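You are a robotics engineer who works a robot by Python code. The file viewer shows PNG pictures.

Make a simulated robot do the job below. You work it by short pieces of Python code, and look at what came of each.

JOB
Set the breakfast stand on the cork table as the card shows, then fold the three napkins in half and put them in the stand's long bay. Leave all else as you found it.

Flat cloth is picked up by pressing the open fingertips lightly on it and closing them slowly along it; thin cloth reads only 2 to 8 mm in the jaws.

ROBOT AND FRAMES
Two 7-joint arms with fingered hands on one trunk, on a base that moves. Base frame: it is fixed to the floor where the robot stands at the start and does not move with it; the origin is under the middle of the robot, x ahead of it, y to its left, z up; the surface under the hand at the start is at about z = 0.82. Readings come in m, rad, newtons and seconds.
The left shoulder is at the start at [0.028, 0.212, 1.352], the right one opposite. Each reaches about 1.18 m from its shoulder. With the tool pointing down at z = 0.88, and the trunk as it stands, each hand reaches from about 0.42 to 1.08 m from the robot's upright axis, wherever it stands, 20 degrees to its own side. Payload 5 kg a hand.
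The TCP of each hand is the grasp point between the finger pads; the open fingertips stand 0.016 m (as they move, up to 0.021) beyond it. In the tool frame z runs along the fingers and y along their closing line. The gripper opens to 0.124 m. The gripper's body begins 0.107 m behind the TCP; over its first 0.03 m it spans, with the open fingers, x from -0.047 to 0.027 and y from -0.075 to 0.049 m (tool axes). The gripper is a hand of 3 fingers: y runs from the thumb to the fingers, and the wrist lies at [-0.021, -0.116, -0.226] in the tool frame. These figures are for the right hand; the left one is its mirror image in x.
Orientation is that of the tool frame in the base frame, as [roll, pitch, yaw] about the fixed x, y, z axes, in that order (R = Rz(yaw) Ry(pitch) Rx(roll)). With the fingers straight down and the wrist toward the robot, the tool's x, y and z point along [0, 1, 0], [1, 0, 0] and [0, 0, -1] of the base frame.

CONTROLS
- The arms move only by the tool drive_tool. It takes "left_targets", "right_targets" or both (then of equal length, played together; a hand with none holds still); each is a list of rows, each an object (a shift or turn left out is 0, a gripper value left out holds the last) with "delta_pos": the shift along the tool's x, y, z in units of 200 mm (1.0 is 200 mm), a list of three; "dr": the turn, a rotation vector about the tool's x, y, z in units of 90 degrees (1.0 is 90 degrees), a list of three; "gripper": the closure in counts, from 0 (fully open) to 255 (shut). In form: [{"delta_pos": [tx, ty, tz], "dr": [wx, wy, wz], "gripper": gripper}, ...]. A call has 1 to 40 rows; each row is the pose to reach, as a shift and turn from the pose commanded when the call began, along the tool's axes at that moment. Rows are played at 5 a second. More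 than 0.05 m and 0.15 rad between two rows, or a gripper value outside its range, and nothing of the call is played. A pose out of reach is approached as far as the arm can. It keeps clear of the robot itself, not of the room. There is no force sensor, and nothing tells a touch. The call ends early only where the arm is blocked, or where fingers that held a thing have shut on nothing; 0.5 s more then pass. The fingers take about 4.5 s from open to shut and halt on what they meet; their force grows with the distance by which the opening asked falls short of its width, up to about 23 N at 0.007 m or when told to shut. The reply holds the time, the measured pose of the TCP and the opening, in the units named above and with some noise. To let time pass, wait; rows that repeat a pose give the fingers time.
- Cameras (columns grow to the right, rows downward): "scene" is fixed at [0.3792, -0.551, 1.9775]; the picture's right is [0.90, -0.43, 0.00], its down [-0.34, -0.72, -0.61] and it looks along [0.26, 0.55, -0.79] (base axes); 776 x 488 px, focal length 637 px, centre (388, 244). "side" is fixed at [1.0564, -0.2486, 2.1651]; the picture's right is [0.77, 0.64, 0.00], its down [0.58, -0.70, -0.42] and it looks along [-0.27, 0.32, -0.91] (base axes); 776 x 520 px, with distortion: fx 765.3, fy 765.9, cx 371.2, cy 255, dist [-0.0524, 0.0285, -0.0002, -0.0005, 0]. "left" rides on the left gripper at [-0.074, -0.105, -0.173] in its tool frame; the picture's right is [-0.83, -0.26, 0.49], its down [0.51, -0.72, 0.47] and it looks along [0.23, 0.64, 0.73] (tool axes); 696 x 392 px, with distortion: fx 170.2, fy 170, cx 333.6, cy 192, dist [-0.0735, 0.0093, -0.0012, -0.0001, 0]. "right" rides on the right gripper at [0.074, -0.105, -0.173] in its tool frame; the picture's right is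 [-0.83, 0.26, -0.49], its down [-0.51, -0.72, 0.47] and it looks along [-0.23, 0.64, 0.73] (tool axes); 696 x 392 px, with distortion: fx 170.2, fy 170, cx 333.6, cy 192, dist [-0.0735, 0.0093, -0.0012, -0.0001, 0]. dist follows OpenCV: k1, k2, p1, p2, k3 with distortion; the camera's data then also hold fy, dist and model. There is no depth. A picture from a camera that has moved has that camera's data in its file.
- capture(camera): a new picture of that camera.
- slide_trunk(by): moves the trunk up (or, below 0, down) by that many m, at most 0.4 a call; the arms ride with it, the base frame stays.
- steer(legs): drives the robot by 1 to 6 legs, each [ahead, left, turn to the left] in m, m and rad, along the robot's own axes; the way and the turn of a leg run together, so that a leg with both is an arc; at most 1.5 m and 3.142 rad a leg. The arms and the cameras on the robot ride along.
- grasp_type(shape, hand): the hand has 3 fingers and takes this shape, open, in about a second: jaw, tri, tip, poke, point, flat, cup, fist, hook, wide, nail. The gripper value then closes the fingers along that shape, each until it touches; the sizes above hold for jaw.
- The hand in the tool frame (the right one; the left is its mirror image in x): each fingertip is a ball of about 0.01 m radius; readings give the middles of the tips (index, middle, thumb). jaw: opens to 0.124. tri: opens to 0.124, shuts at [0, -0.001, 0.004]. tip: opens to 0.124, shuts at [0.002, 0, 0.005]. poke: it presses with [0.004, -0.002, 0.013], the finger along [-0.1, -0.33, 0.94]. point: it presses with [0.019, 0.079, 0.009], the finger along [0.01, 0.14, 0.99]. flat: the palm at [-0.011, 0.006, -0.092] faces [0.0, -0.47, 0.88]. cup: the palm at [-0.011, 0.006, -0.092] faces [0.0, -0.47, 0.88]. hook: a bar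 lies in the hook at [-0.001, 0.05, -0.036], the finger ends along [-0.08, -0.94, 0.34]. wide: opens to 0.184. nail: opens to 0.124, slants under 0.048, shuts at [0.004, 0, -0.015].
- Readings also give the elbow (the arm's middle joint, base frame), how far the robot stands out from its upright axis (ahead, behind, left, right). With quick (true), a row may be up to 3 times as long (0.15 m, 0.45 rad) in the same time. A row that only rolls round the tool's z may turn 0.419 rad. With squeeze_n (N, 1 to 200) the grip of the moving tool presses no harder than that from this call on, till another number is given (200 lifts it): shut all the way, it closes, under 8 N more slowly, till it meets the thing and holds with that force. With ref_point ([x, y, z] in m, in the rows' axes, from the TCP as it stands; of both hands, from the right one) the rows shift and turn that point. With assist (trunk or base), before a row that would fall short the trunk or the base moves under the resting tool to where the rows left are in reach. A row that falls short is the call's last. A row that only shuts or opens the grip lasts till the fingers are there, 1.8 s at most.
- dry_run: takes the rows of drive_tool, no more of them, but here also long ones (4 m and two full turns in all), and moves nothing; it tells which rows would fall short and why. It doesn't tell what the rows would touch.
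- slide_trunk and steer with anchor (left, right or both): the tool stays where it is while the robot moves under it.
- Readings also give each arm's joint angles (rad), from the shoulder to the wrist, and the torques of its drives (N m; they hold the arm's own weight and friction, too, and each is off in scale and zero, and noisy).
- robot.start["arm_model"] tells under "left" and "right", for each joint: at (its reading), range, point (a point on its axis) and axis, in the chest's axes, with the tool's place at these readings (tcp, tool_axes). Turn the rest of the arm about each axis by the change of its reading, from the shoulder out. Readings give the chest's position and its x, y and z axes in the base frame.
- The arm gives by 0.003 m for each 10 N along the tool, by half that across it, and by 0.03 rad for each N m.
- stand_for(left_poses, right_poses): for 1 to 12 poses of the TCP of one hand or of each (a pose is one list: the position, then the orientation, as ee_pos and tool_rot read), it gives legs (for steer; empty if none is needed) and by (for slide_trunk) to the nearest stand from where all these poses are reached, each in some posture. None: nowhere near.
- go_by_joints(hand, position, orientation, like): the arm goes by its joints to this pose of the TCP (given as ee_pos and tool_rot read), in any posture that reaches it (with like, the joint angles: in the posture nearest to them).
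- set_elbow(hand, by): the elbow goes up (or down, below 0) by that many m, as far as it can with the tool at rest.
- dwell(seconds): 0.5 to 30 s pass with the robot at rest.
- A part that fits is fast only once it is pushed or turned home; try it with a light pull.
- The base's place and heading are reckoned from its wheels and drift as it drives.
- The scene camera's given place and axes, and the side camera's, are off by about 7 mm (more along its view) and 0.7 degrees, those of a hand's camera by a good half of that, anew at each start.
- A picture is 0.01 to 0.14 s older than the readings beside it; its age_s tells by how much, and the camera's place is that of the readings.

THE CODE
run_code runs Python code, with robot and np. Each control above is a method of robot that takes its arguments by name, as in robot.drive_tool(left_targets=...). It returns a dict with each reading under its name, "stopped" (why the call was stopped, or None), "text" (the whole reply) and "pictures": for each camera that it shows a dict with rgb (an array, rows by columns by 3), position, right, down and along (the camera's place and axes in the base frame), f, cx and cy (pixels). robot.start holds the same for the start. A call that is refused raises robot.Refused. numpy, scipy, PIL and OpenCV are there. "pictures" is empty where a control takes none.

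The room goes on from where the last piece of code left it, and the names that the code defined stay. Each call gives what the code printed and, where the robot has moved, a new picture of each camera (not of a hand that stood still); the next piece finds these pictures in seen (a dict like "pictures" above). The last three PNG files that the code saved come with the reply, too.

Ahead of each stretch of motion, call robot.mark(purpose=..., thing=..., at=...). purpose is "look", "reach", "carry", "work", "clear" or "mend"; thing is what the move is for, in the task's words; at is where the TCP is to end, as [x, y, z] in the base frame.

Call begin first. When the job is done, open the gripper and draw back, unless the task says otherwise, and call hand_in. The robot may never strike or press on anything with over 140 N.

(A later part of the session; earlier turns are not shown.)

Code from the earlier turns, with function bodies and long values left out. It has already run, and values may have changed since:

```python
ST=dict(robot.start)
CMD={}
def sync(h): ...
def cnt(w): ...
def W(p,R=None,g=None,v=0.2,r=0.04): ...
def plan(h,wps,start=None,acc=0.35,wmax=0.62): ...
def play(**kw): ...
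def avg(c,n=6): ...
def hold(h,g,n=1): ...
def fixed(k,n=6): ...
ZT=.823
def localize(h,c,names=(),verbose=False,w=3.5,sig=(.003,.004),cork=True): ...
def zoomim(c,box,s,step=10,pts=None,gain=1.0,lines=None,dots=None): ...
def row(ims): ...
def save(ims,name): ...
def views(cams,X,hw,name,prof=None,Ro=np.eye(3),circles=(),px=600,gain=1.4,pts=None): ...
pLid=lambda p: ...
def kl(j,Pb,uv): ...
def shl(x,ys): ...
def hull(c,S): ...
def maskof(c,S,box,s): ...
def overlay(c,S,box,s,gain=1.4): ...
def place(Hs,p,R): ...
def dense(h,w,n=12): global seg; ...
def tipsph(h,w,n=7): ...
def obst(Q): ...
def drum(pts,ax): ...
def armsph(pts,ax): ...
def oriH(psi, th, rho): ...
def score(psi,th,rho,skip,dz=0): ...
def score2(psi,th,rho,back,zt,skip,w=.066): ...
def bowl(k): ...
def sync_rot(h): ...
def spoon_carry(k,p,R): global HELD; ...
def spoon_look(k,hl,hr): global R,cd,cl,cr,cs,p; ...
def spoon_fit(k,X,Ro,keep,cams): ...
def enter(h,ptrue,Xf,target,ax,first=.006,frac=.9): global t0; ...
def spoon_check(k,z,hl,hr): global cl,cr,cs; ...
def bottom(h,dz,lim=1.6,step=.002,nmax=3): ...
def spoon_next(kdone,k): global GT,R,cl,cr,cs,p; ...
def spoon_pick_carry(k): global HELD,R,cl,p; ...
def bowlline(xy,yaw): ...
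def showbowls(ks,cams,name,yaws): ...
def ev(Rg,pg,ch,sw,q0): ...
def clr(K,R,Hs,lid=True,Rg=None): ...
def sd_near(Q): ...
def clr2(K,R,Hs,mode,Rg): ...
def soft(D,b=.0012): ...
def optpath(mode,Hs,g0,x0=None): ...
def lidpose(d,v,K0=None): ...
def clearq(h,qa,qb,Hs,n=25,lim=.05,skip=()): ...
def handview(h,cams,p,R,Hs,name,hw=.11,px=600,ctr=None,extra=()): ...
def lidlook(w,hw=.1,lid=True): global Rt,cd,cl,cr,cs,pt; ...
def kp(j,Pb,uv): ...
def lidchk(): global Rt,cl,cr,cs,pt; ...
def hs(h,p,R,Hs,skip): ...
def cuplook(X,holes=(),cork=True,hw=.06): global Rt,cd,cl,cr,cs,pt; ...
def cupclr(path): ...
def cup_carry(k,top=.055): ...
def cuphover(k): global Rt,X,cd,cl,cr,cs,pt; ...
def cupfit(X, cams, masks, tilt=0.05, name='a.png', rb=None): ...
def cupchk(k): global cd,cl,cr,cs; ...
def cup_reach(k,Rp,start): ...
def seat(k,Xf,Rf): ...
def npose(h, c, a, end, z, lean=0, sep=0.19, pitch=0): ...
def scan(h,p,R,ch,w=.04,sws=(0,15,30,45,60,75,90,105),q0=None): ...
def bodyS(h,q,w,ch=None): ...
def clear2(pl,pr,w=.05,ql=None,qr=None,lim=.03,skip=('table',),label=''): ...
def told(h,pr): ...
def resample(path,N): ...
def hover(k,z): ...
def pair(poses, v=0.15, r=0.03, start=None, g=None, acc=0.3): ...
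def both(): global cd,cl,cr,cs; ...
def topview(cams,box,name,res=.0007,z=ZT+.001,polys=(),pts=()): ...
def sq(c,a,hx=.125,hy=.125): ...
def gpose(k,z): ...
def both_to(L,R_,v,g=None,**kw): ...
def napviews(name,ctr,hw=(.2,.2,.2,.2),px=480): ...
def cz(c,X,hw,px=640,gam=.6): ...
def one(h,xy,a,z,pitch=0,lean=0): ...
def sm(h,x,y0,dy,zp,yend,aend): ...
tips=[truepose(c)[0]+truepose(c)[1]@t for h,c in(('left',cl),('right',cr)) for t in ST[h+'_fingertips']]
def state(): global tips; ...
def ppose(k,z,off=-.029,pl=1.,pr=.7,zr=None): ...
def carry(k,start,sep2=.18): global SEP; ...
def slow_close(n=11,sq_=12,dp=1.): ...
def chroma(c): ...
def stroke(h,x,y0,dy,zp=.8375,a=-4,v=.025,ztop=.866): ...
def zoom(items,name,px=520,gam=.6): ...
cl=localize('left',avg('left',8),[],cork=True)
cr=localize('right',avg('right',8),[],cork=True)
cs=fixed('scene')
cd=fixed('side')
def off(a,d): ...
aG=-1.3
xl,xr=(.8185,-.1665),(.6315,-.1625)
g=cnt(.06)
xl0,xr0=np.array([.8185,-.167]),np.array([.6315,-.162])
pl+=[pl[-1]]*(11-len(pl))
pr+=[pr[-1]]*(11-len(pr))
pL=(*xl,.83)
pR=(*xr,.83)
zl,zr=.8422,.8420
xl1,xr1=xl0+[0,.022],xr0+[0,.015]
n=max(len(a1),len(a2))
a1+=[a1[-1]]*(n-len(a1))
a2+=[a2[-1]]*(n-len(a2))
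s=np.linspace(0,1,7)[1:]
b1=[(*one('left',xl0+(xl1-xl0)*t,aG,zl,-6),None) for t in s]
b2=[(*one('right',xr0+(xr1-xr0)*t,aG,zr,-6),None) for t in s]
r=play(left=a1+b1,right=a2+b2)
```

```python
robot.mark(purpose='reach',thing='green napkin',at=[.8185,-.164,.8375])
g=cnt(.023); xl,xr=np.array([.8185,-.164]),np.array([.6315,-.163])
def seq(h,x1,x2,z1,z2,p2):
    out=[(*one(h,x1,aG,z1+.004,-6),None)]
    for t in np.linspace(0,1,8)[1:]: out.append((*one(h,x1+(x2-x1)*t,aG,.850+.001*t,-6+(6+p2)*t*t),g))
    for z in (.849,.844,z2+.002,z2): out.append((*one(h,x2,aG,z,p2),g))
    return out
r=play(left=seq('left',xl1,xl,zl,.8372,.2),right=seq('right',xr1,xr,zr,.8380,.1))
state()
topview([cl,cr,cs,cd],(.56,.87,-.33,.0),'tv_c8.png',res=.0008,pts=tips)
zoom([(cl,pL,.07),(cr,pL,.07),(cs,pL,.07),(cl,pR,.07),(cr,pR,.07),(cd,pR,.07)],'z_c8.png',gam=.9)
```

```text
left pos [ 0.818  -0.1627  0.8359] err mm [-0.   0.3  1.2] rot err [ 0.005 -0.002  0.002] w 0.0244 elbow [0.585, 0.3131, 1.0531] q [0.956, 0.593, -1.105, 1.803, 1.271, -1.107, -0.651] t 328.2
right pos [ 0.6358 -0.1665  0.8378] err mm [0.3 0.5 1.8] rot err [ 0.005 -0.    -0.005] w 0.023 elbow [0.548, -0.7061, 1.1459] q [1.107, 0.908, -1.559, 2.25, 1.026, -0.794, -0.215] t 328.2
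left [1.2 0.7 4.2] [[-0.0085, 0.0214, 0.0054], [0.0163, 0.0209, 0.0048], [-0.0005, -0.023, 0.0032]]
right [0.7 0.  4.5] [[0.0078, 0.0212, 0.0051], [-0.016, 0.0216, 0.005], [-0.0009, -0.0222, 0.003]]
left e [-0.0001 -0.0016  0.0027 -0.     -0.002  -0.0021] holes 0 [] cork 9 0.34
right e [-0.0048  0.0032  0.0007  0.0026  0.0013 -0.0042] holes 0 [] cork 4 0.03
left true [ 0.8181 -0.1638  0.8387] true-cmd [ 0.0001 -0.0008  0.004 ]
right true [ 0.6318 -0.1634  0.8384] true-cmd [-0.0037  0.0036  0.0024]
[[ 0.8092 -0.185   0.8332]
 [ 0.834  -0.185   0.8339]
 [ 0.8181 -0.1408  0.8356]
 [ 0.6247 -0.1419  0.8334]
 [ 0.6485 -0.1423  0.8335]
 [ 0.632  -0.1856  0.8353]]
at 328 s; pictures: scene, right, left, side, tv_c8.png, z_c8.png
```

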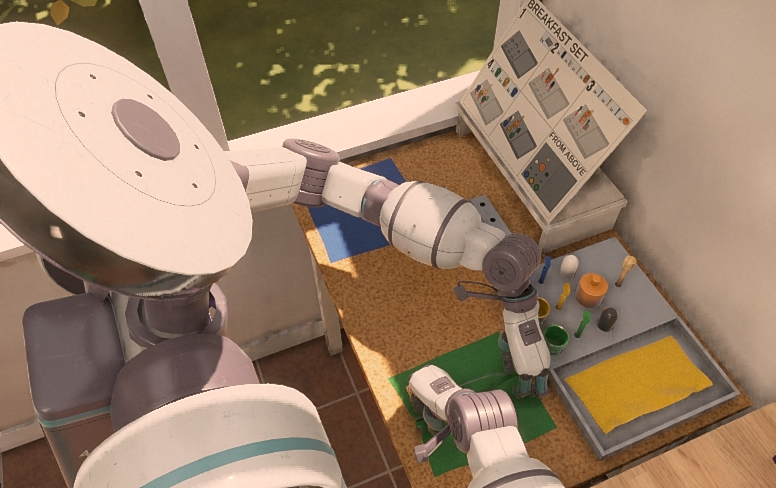

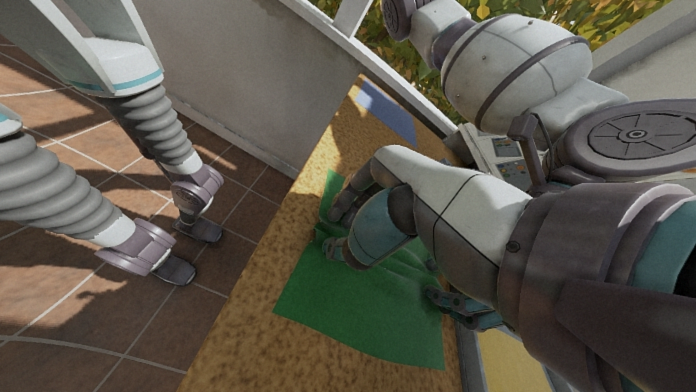

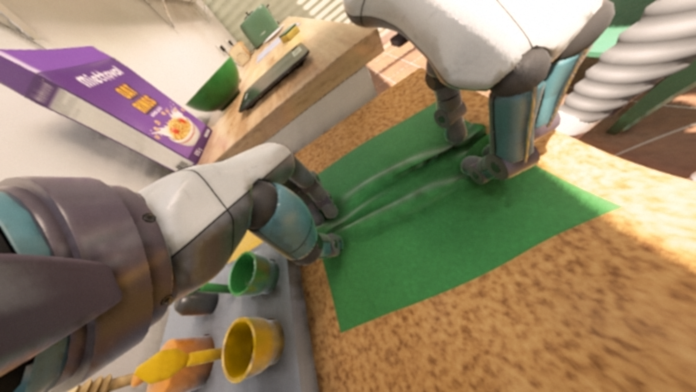

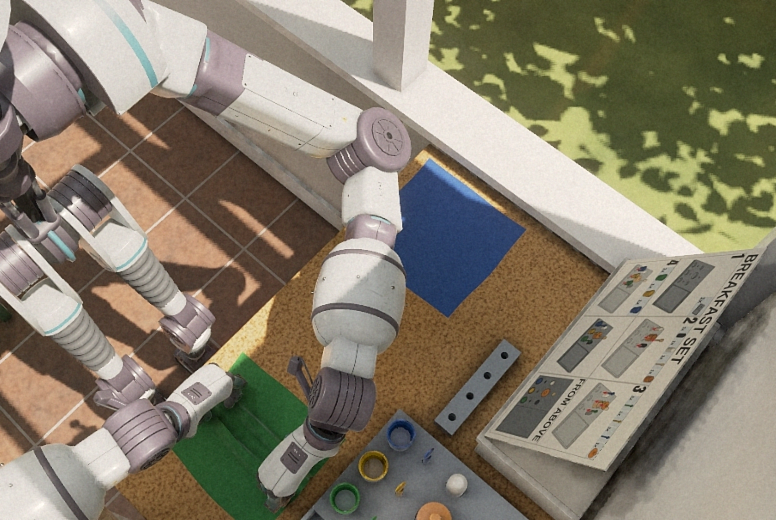

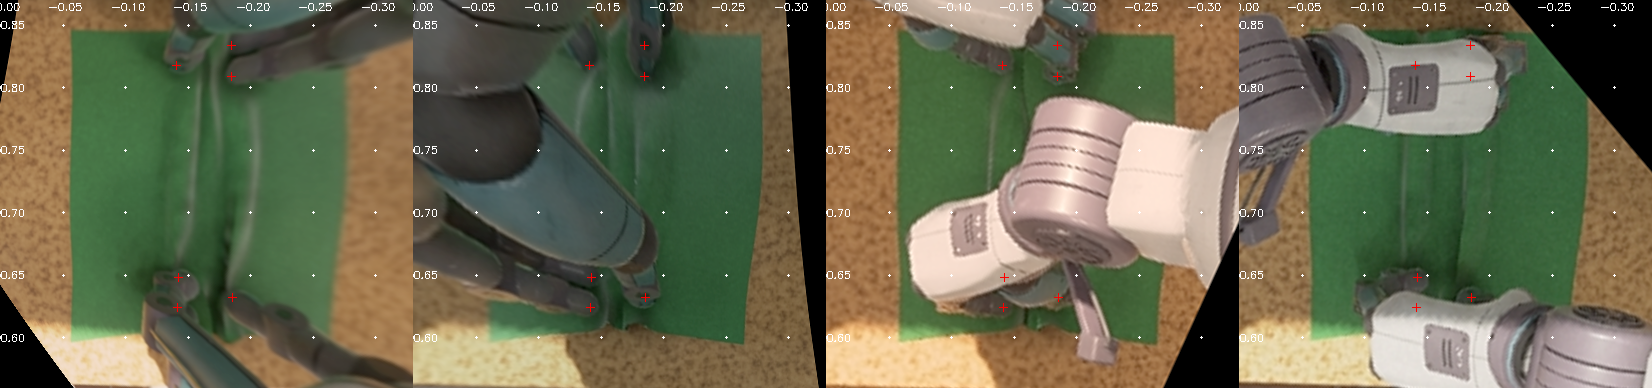

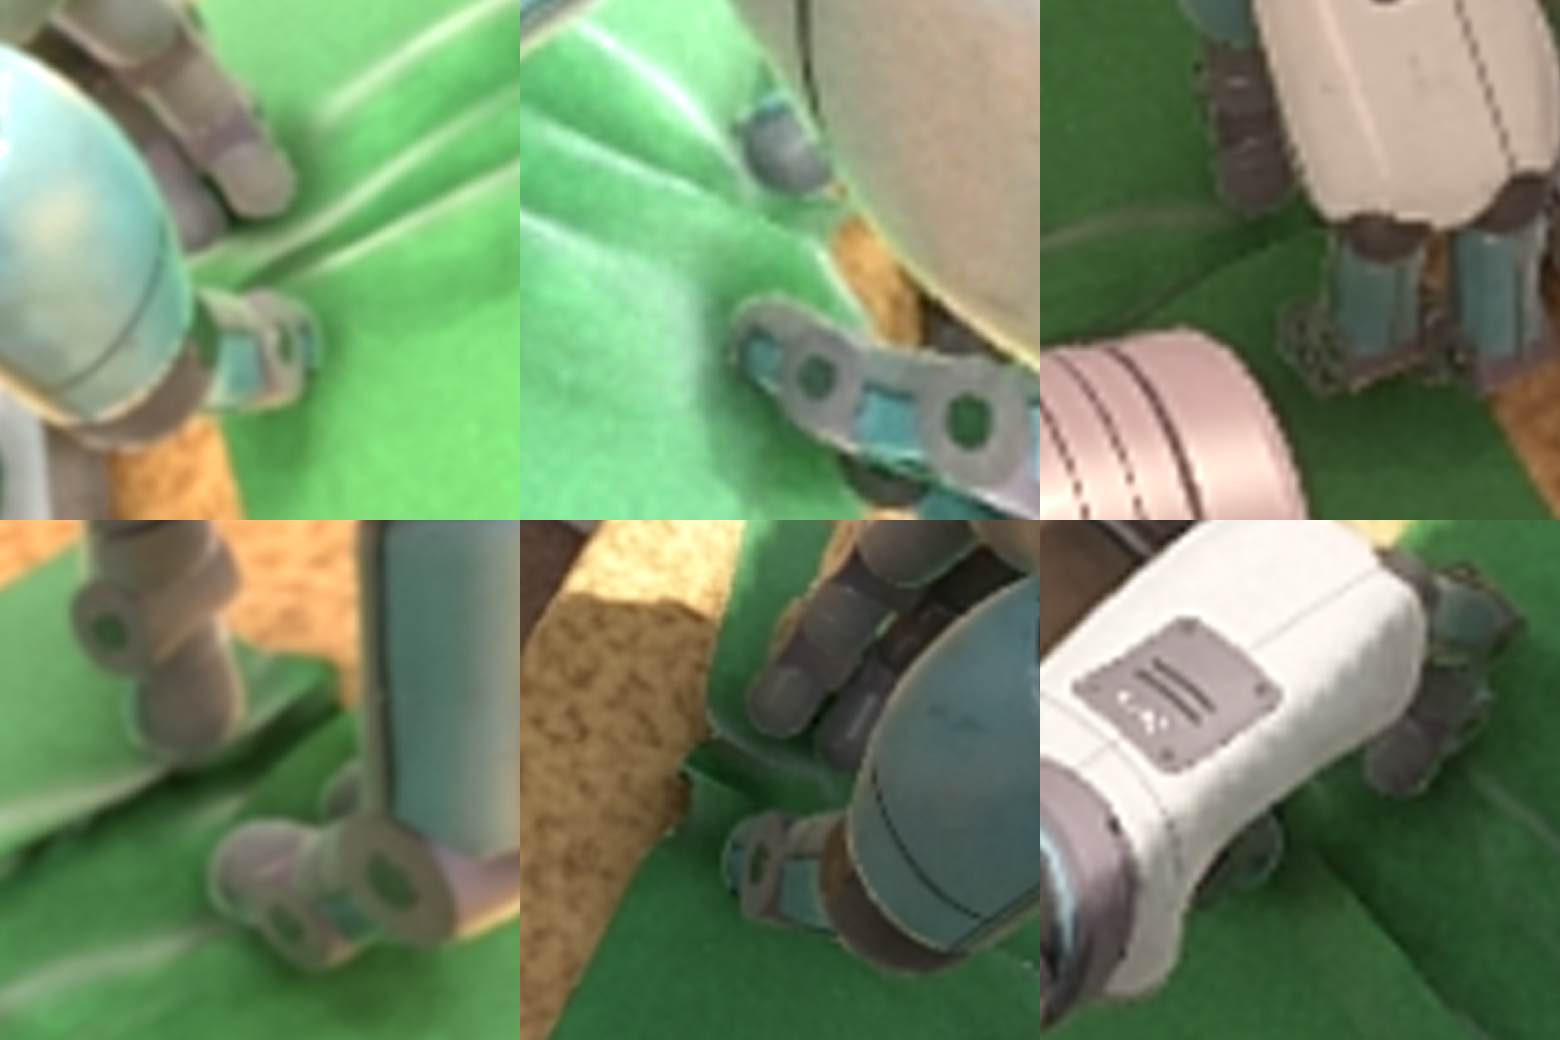

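```python
print(ST['clock'] if 'clock' in ST else None, ST['left_gripper_width'], ST['right_gripper_width'], CMD['left'][0], CMD['right'][0])
r=play(left=hold('left',255,1),right=hold('right',255,1),squeeze_n=6)
print(r['stopped'])
state()
topview([cl,cr,cs,cd],(.56,.87,-.33,.0),'tv_c9.png',res=.0008,pts=tips)
zoom([(cl,pL,.07),(cr,pL,.07),(cs,pL,.07),(cl,pR,.07),(cr,pR,.07),(cd,pR,.07)],'z_c9.png',gam=.9)
```

```text
328.2 0.0244 0.023 [ 0.818  -0.163   0.8347] [ 0.6355 -0.167   0.836 ]
left pos [ 0.8176 -0.1623  0.837 ] err mm [-0.4  0.7  2.3] rot err [ 0.01  -0.002  0.002] w 0.0 elbow [0.5859, 0.3131, 1.0538] q [0.96, 0.593, -1.105, 1.805, 1.269, -1.112, -0.648] t 330.2
right pos [ 0.6347 -0.1676  0.839 ] err mm [-0.8 -0.6  3. ] rot err [-0.004  0.    -0.003] w 0.0 elbow [0.5491, -0.7059, 1.146] q [1.11, 0.906, -1.559, 2.251, 1.026, -0.805, -0.209] t 330.2
None
left [-0.4  5.6  7.7] [[-0.0093, 0.0045, 0.0052], [0.0156, 0.0003, 0.004], [0.0005, -0.0127, 0.005]]
right [-1.9 -5.8  8.8] [[0.0088, 0.002, 0.0049], [-0.016, 0.0022, 0.0045], [-0.0011, -0.0138, 0.0047]]
left e [ 0.0001 -0.0015  0.0025 -0.0007 -0.0022 -0.0015] holes 0 [] cork 13 0.27
right e [-0.0047  0.0031  0.0007  0.0026  0.0013 -0.0043] holes 0 [] cork 1 0.06
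left true [ 0.818  -0.1632  0.8396] true-cmd [ 0.     -0.0002  0.0049]
right true [ 0.6312 -0.1645  0.8395] true-cmd [-0.0043  0.0025  0.0035]
[[ 0.8086 -0.1675  0.8343]
 [ 0.8336 -0.1638  0.8357]
 [ 0.8188 -0.1505  0.8347]
 [ 0.6225 -0.1622  0.8346]
 [ 0.6472 -0.1628  0.835 ]
 [ 0.6319 -0.1783  0.8349]]
at 330 s; pictures: scene, right, left, side, tv_c9.png, z_c9.png
```

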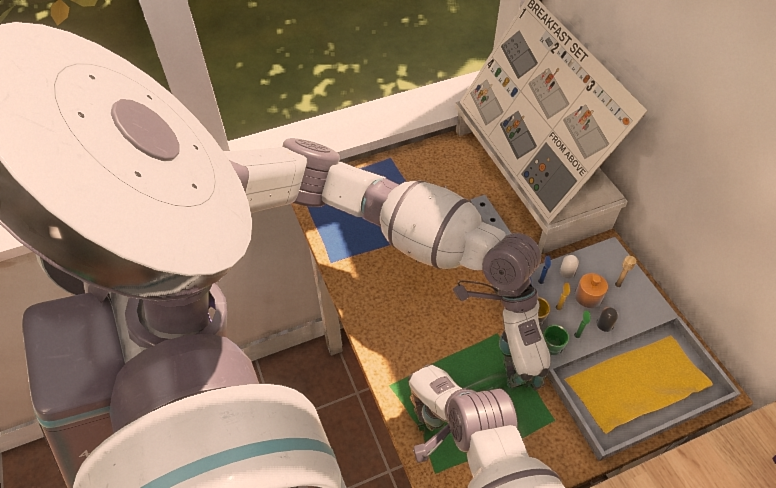

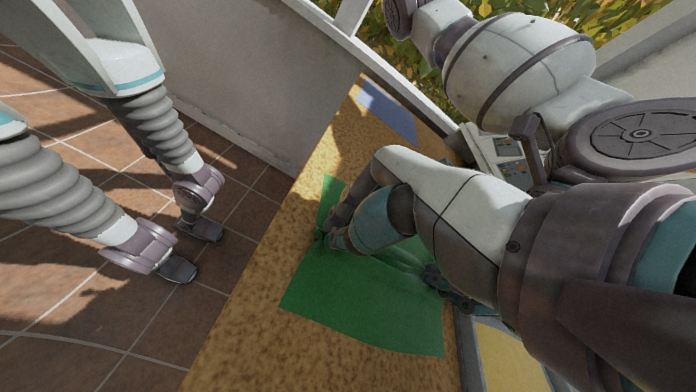

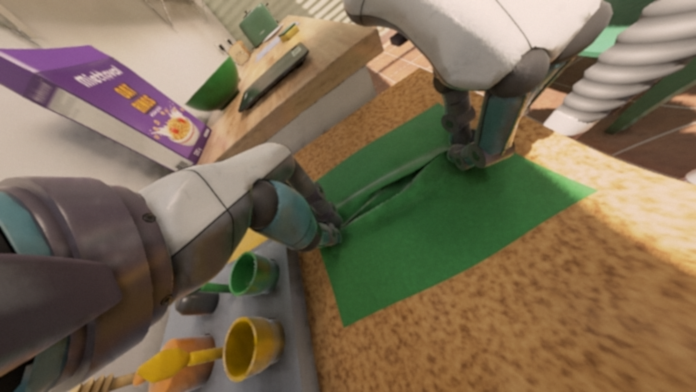

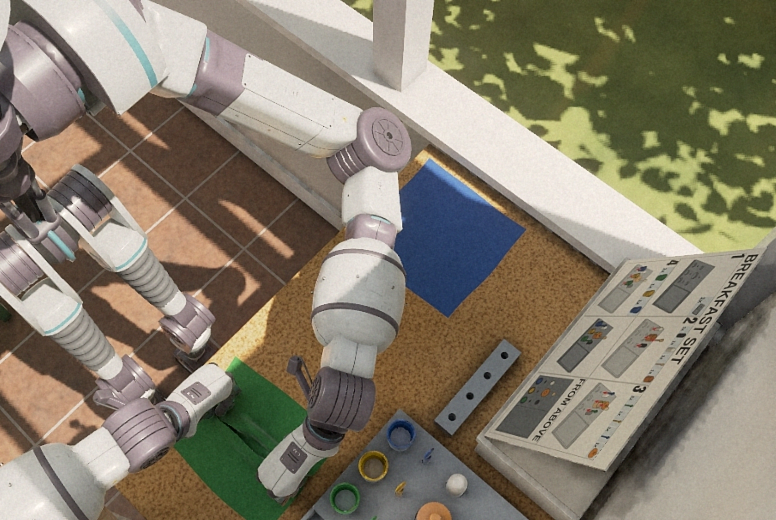

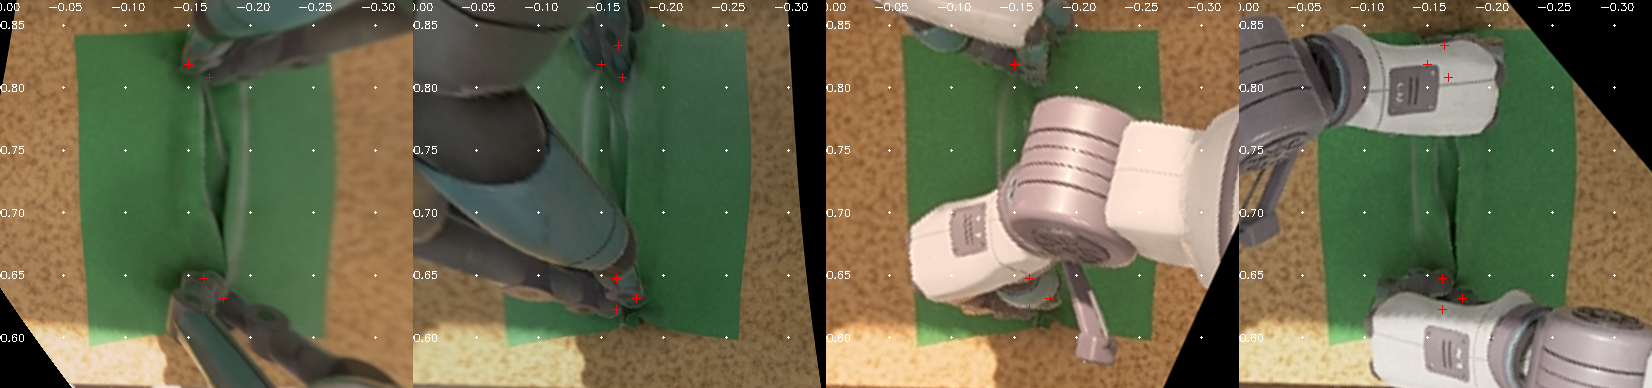

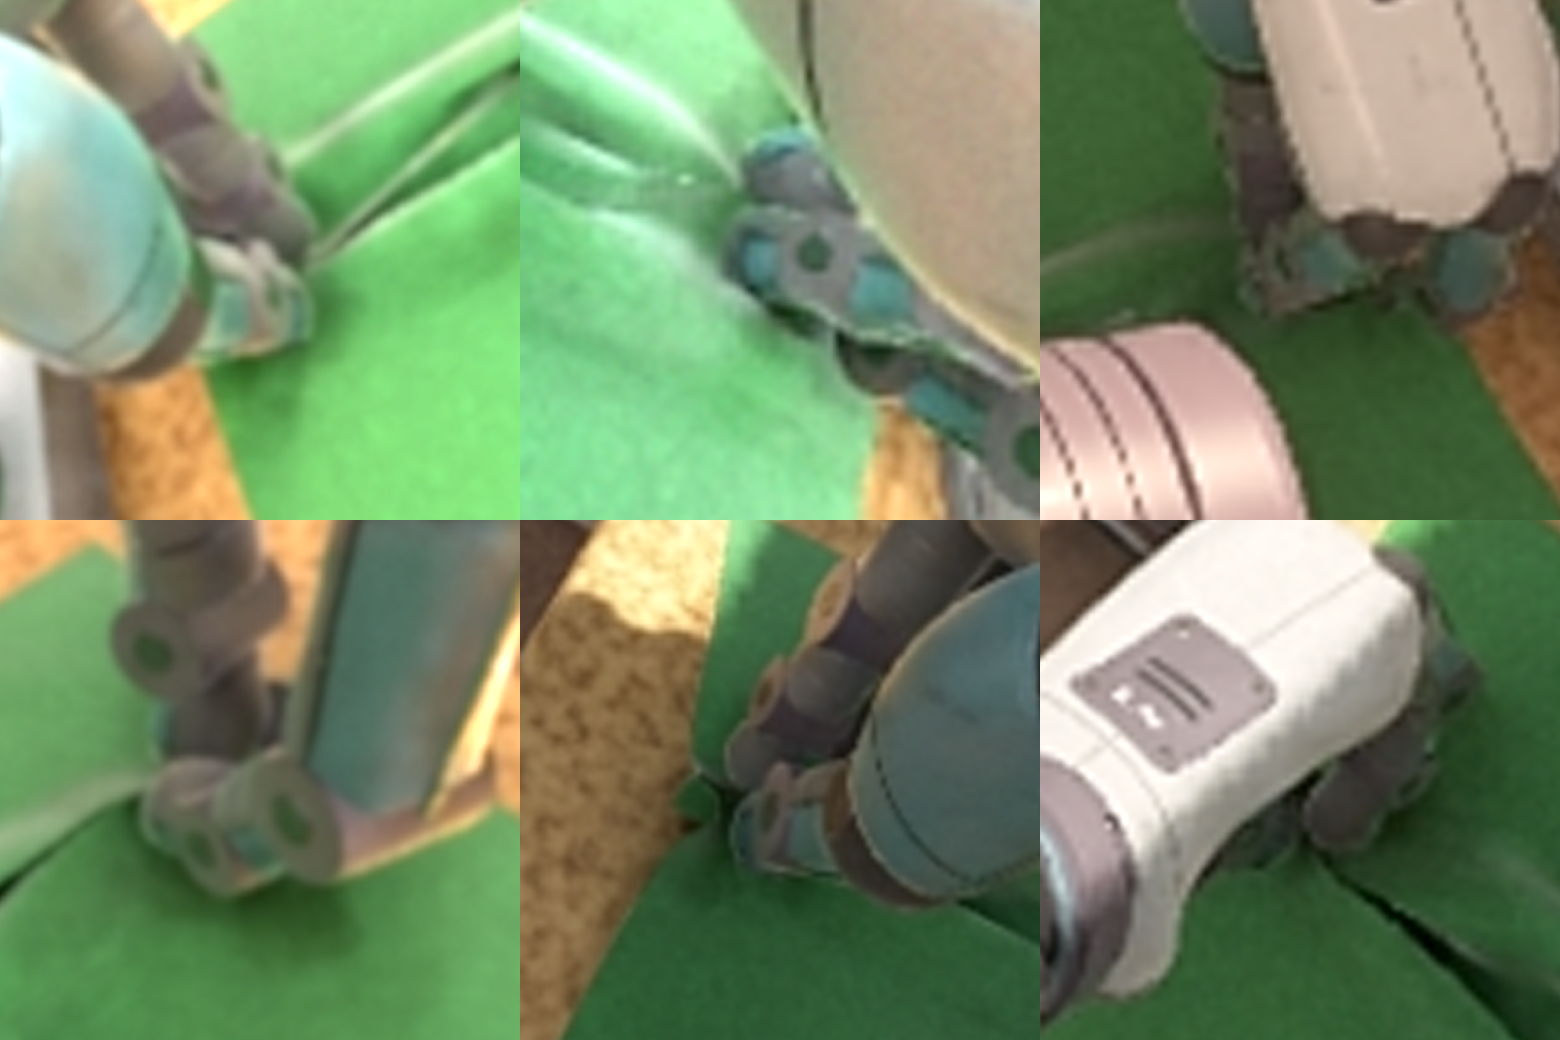

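```python
robot.mark(purpose='work',thing='green napkin',at=[.817,-.164,.858])
zz=[.839,.8405,.842,.845,.850,.855,.858]
pl=[(*one('left',xl-[.0015*min(1,(z-.839)/.015),0],aG,z,.2),None) for z in zz]; pr=[(*one('right',xr+[.0015*min(1,(z-.839)/.015),0],aG,z,.1),None) for z in zz]
r=play(left=pl,right=pr)
if r['stopped']: sync('left'); sync('right')
state()
topview([cl,cr,cs,cd],(.56,.87,-.33,.0),'tv_c10.png',res=.0008,pts=tips)
zoom([(cl,pL,.07),(cr,pL,.07),(cs,pL,.07),(cl,pR,.07),(cr,pR,.07),(cd,pR,.07)],'z_c10.png',gam=.9)
```

```text
left pos [ 0.8172 -0.1628  0.8557] err mm [0.7 0.2 0.2] rot err [ 0.003 -0.002  0.002] w 0.0 elbow [0.5891, 0.316, 1.0591] q [0.974, 0.6, -1.093, 1.833, 1.279, -1.129, -0.625] t 332.1
right pos [ 0.637  -0.1668  0.8563] err mm [0.  0.2 0.3] rot err [ 0.003 -0.    -0.005] w 0.0 elbow [0.5509, -0.708, 1.1528] q [1.127, 0.915, -1.543, 2.276, 1.047, -0.82, -0.202] t 332.1
left [0.4 0.6 0.8] [[-0.0097, 0.0055, 0.0065], [0.0148, 0.0013, 0.0041], [-0.0002, -0.0121, 0.0047]]
right [-0.6 -0.6  0.2] [[0.0072, 0.004, 0.005], [-0.0159, 0.0024, 0.0052], [-0.0015, -0.0121, 0.0054]]
left e [-0.     -0.0016  0.0023  0.0011 -0.0034 -0.0022] holes 0 [] cork 14 0.22
right e [-0.0035  0.0043  0.0029  0.003   0.0007 -0.0041] holes 0 [] cork 1 0.08
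left true [ 0.8173 -0.1637  0.8584] true-cmd [ 0.0008 -0.0007  0.0029]
right true [ 0.6346 -0.1628  0.859 ] true-cmd [-0.0024  0.0042  0.003 ]
[[ 0.8075 -0.169   0.8518]
 [ 0.8321 -0.1653  0.8543]
 [ 0.8174 -0.1516  0.8537]
 [ 0.6275 -0.1586  0.8541]
 [ 0.6505 -0.1609  0.8539]
 [ 0.6357 -0.1749  0.8536]]
at 332 s; pictures: scene, right, left, side, tv_c10.png, z_c10.png
```

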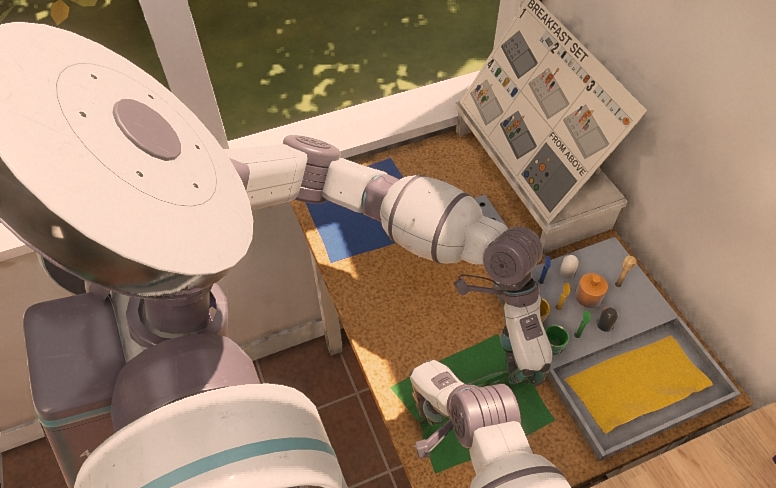

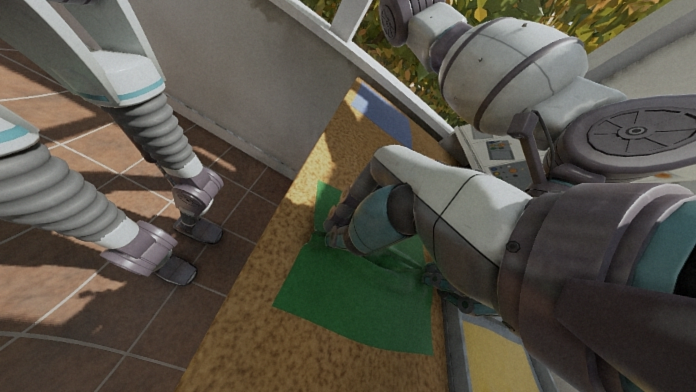

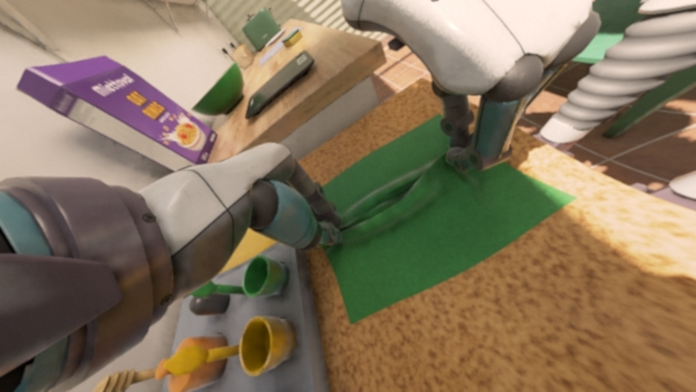

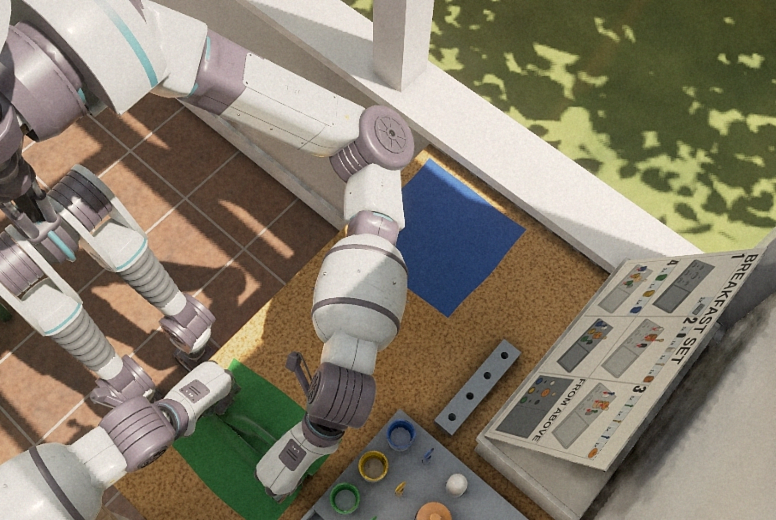

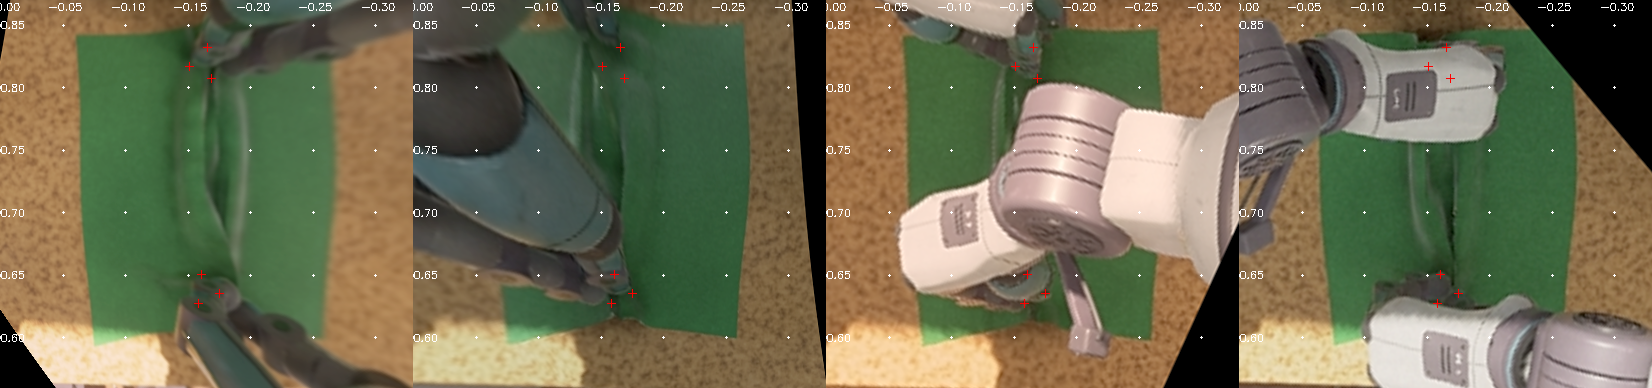

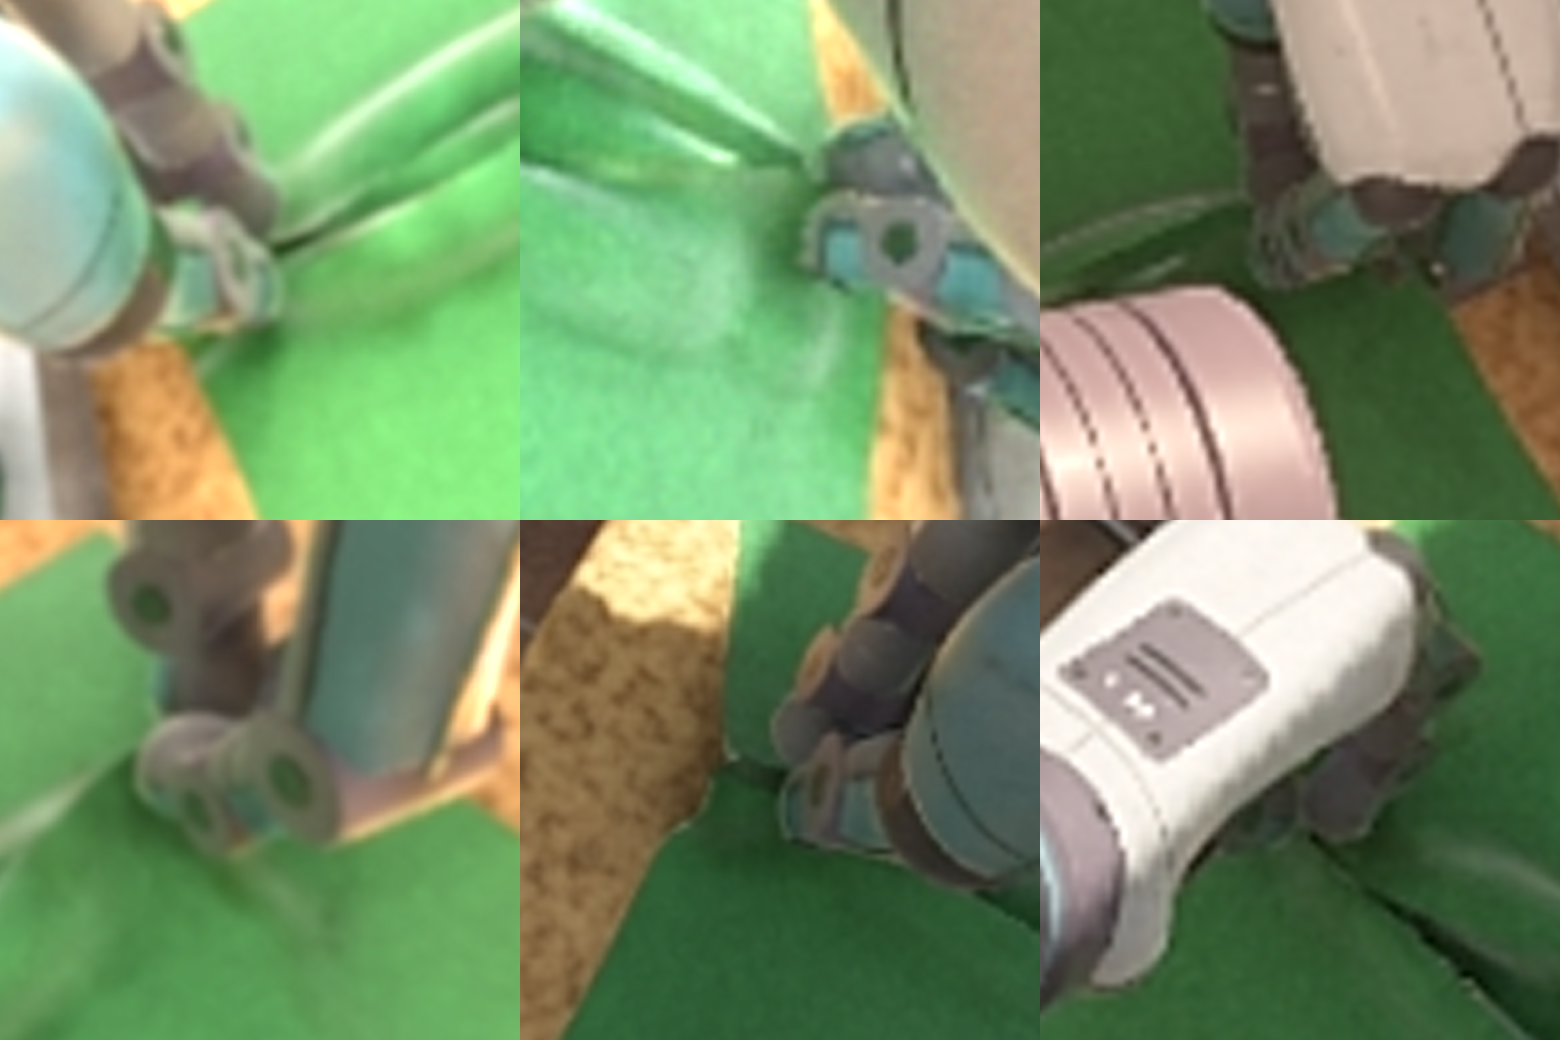

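```python
robot.mark(purpose='work',thing='green napkin',at=[.815,-.166,.91])
SEP=.18
pl,pr=pair([(np.array([.725,-.1635]),-2.5,.915,0,0)],v=.06)
r=play(left=pl,right=pr)
if r['stopped']: sync('left'); sync('right')
state()
topview([cl,cr,cs,cd],(.56,.87,-.33,.0),'tv_c11.png',res=.0008,pts=tips)
napviews('nv_c11.png',(.725,-.165,ZT+.04))
```

```text
left pos [ 0.8144 -0.1671  0.9121] err mm [-0.  -0.7 -0.4] rot err [-0.001 -0.003  0.006] w 0.0 elbow [0.604, 0.3178, 1.0771] q [1.026, 0.604, -1.066, 1.897, 1.316, -1.199, -0.571] t 333.9
right pos [ 0.6393 -0.1642  0.9127] err mm [ 0.2 -0.6 -0.3] rot err [-0.005  0.002 -0.002] w 0.0 elbow [0.562, -0.7111, 1.175] q [1.201, 0.925, -1.503, 2.351, 1.1, -0.894, -0.124] t 333.9
left [ 0.1 -0.4 -1.1] [[-0.0097, 0.0055, 0.0065], [0.0148, 0.0013, 0.0041], [-0.0002, -0.0121, 0.0047]]
right [-1.4  0.3 -1.9] [[0.0072, 0.004, 0.005], [-0.0159, 0.0024, 0.0052], [-0.0015, -0.0121, 0.0054]]
left e [ 0.0003 -0.0017  0.0016  0.0008 -0.0042 -0.0001] holes 0 [] cork 39 0.09
right e [-0.0047  0.0042  0.0014  0.0039  0.002  -0.0099] holes 0 [] cork 13 0.11
left true [ 0.8151 -0.1679  0.914 ] true-cmd [ 0.0007 -0.0015  0.0015]
right true [ 0.6358 -0.1598  0.914 ] true-cmd [-0.0033  0.0037  0.001 ]
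[[ 0.8053 -0.173   0.9074]
 [ 0.8299 -0.1698  0.9101]
 [ 0.8154 -0.1558  0.9094]
 [ 0.6288 -0.1554  0.9091]
 [ 0.6518 -0.1583  0.9088]
 [ 0.6366 -0.172   0.9087]]
at 349 s; pictures: scene, right, left, side, tv_c11.png, nv_c11.png
```

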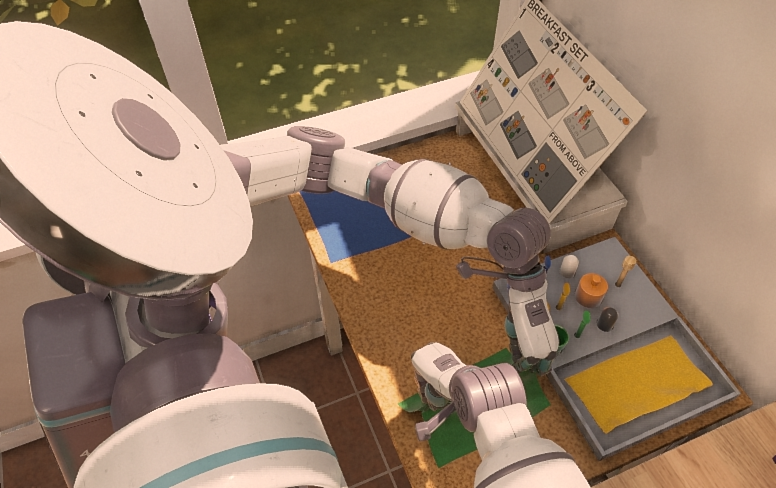

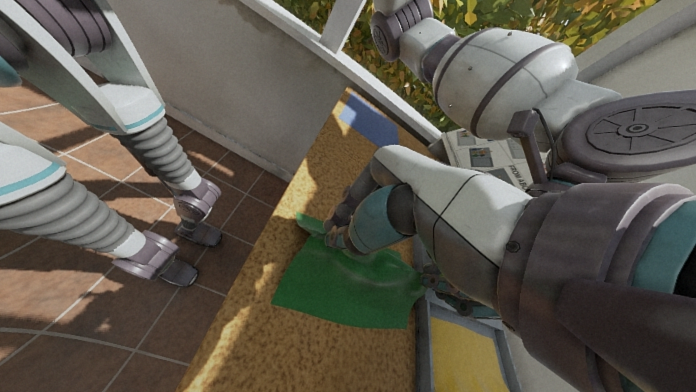

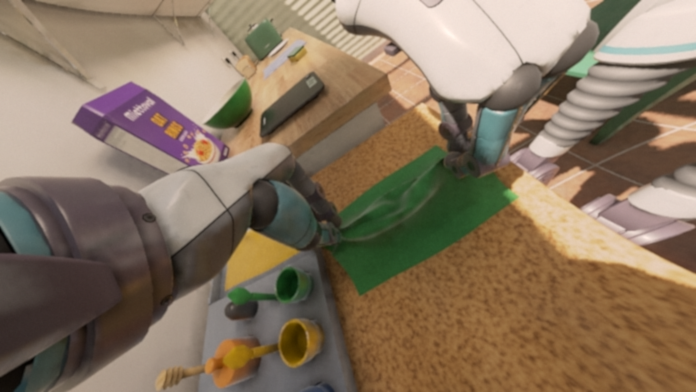

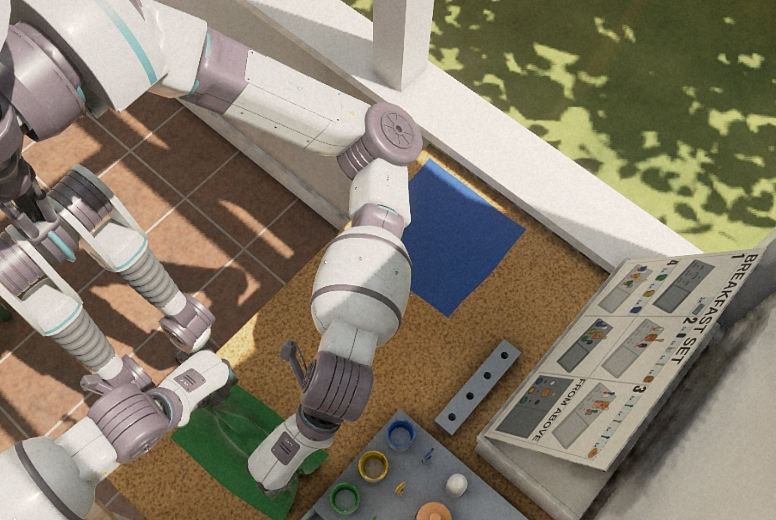

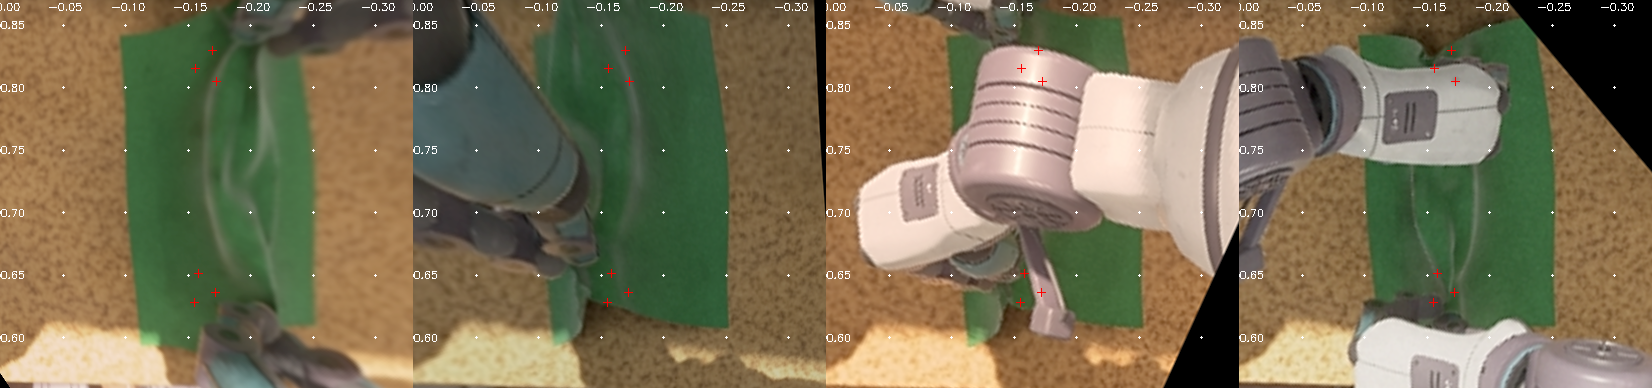

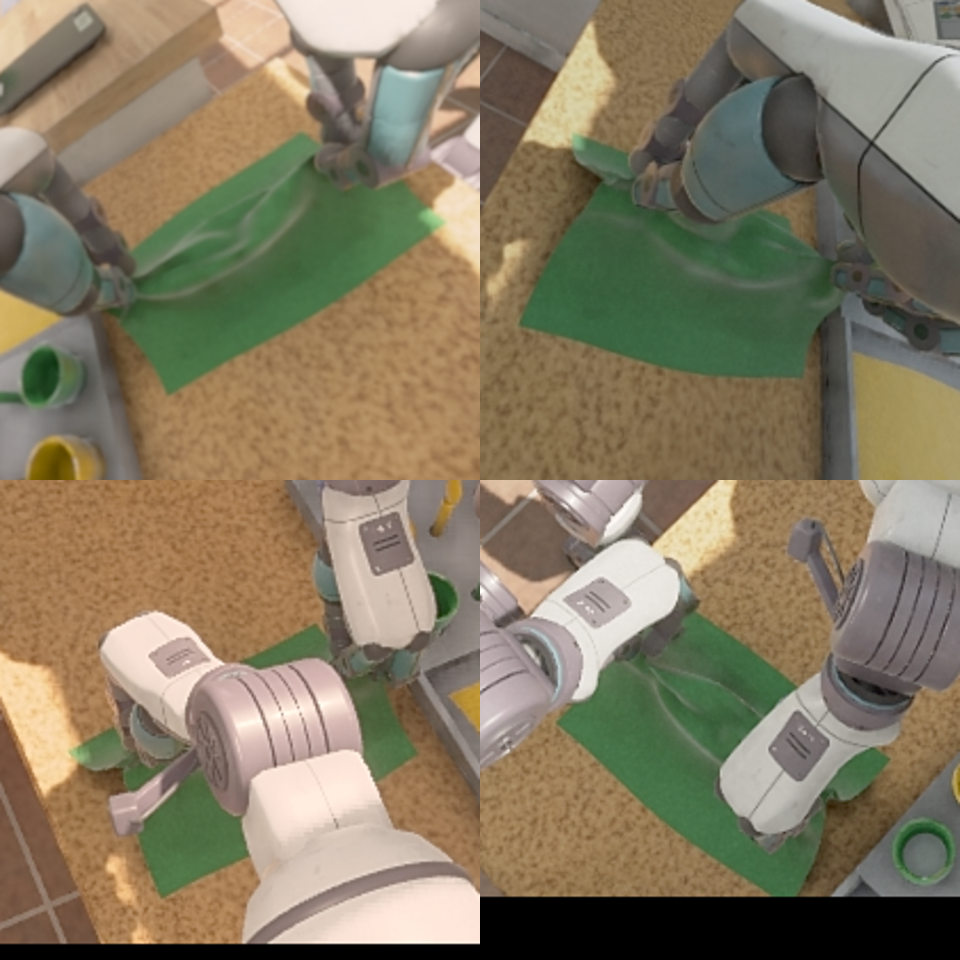

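```python
aB=-5.0
robot.mark(purpose='work',thing='green napkin',at=[.84,-.215,1.01])
pl,pr=pair([(np.array([.731,-.180]),-4,.97,1,0),(np.array([.755,-.205]),aB,1.01,3,0)],v=.08)
clear2(pl,pr,w=.0)
r=play(left=pl,right=pr)
if r['stopped']: sync('left'); sync('right')
cl=localize('left',avg('left',8),[],cork=True); cr=localize('right',avg('right',8),[],cork=True); cs=fixed('scene'); cd=fixed('side')
napviews('nv_c12.png',(.755,-.205,.94))
zoom([(cs,(.65,-.2,.93),.12),(cd,(.65,-.2,.93),.12),(cr,(.65,-.2,.93),.12),(cl,(.86,-.2,.93),.12),(cs,(.86,-.2,.93),.12),(cr,(.86,-.2,.93),.12)],'z_c12.png',gam=.8)
```

```text
rows 9 | l sw 59..61 end 59 lim 0.60(j4) | r sw 81..83 end 83 lim 0.10(j4) []
left pos [ 0.8443 -0.2113  1.0072] err mm [ 0.1  0.5 -0.3] rot err [-0.001  0.001  0.001] w 0.0 elbow [0.6601, 0.2779, 1.1139] q [1.18, 0.508, -1.047, 1.878, 1.365, -1.292, -0.522] t 352.6
right pos [ 0.67   -0.201   1.0078] err mm [ 0.7  0.2 -0.2] rot err [ 0.    -0.004 -0.003] w 0.0 elbow [0.552, -0.742, 1.2351] q [1.346, 1.028, -1.398, 2.403, 1.339, -0.953, -0.155] t 352.6
left e [-0.0003 -0.0016  0.0011  0.0002 -0.0056 -0.001 ] holes 0 [] cork 54 0.13
right e [-0.0035  0.0031  0.001   0.0045  0.0068 -0.0072] holes 0 [] cork 31 0.07
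at 368 s; pictures: scene, right, left, side, nv_c12.png, z_c12.png
```

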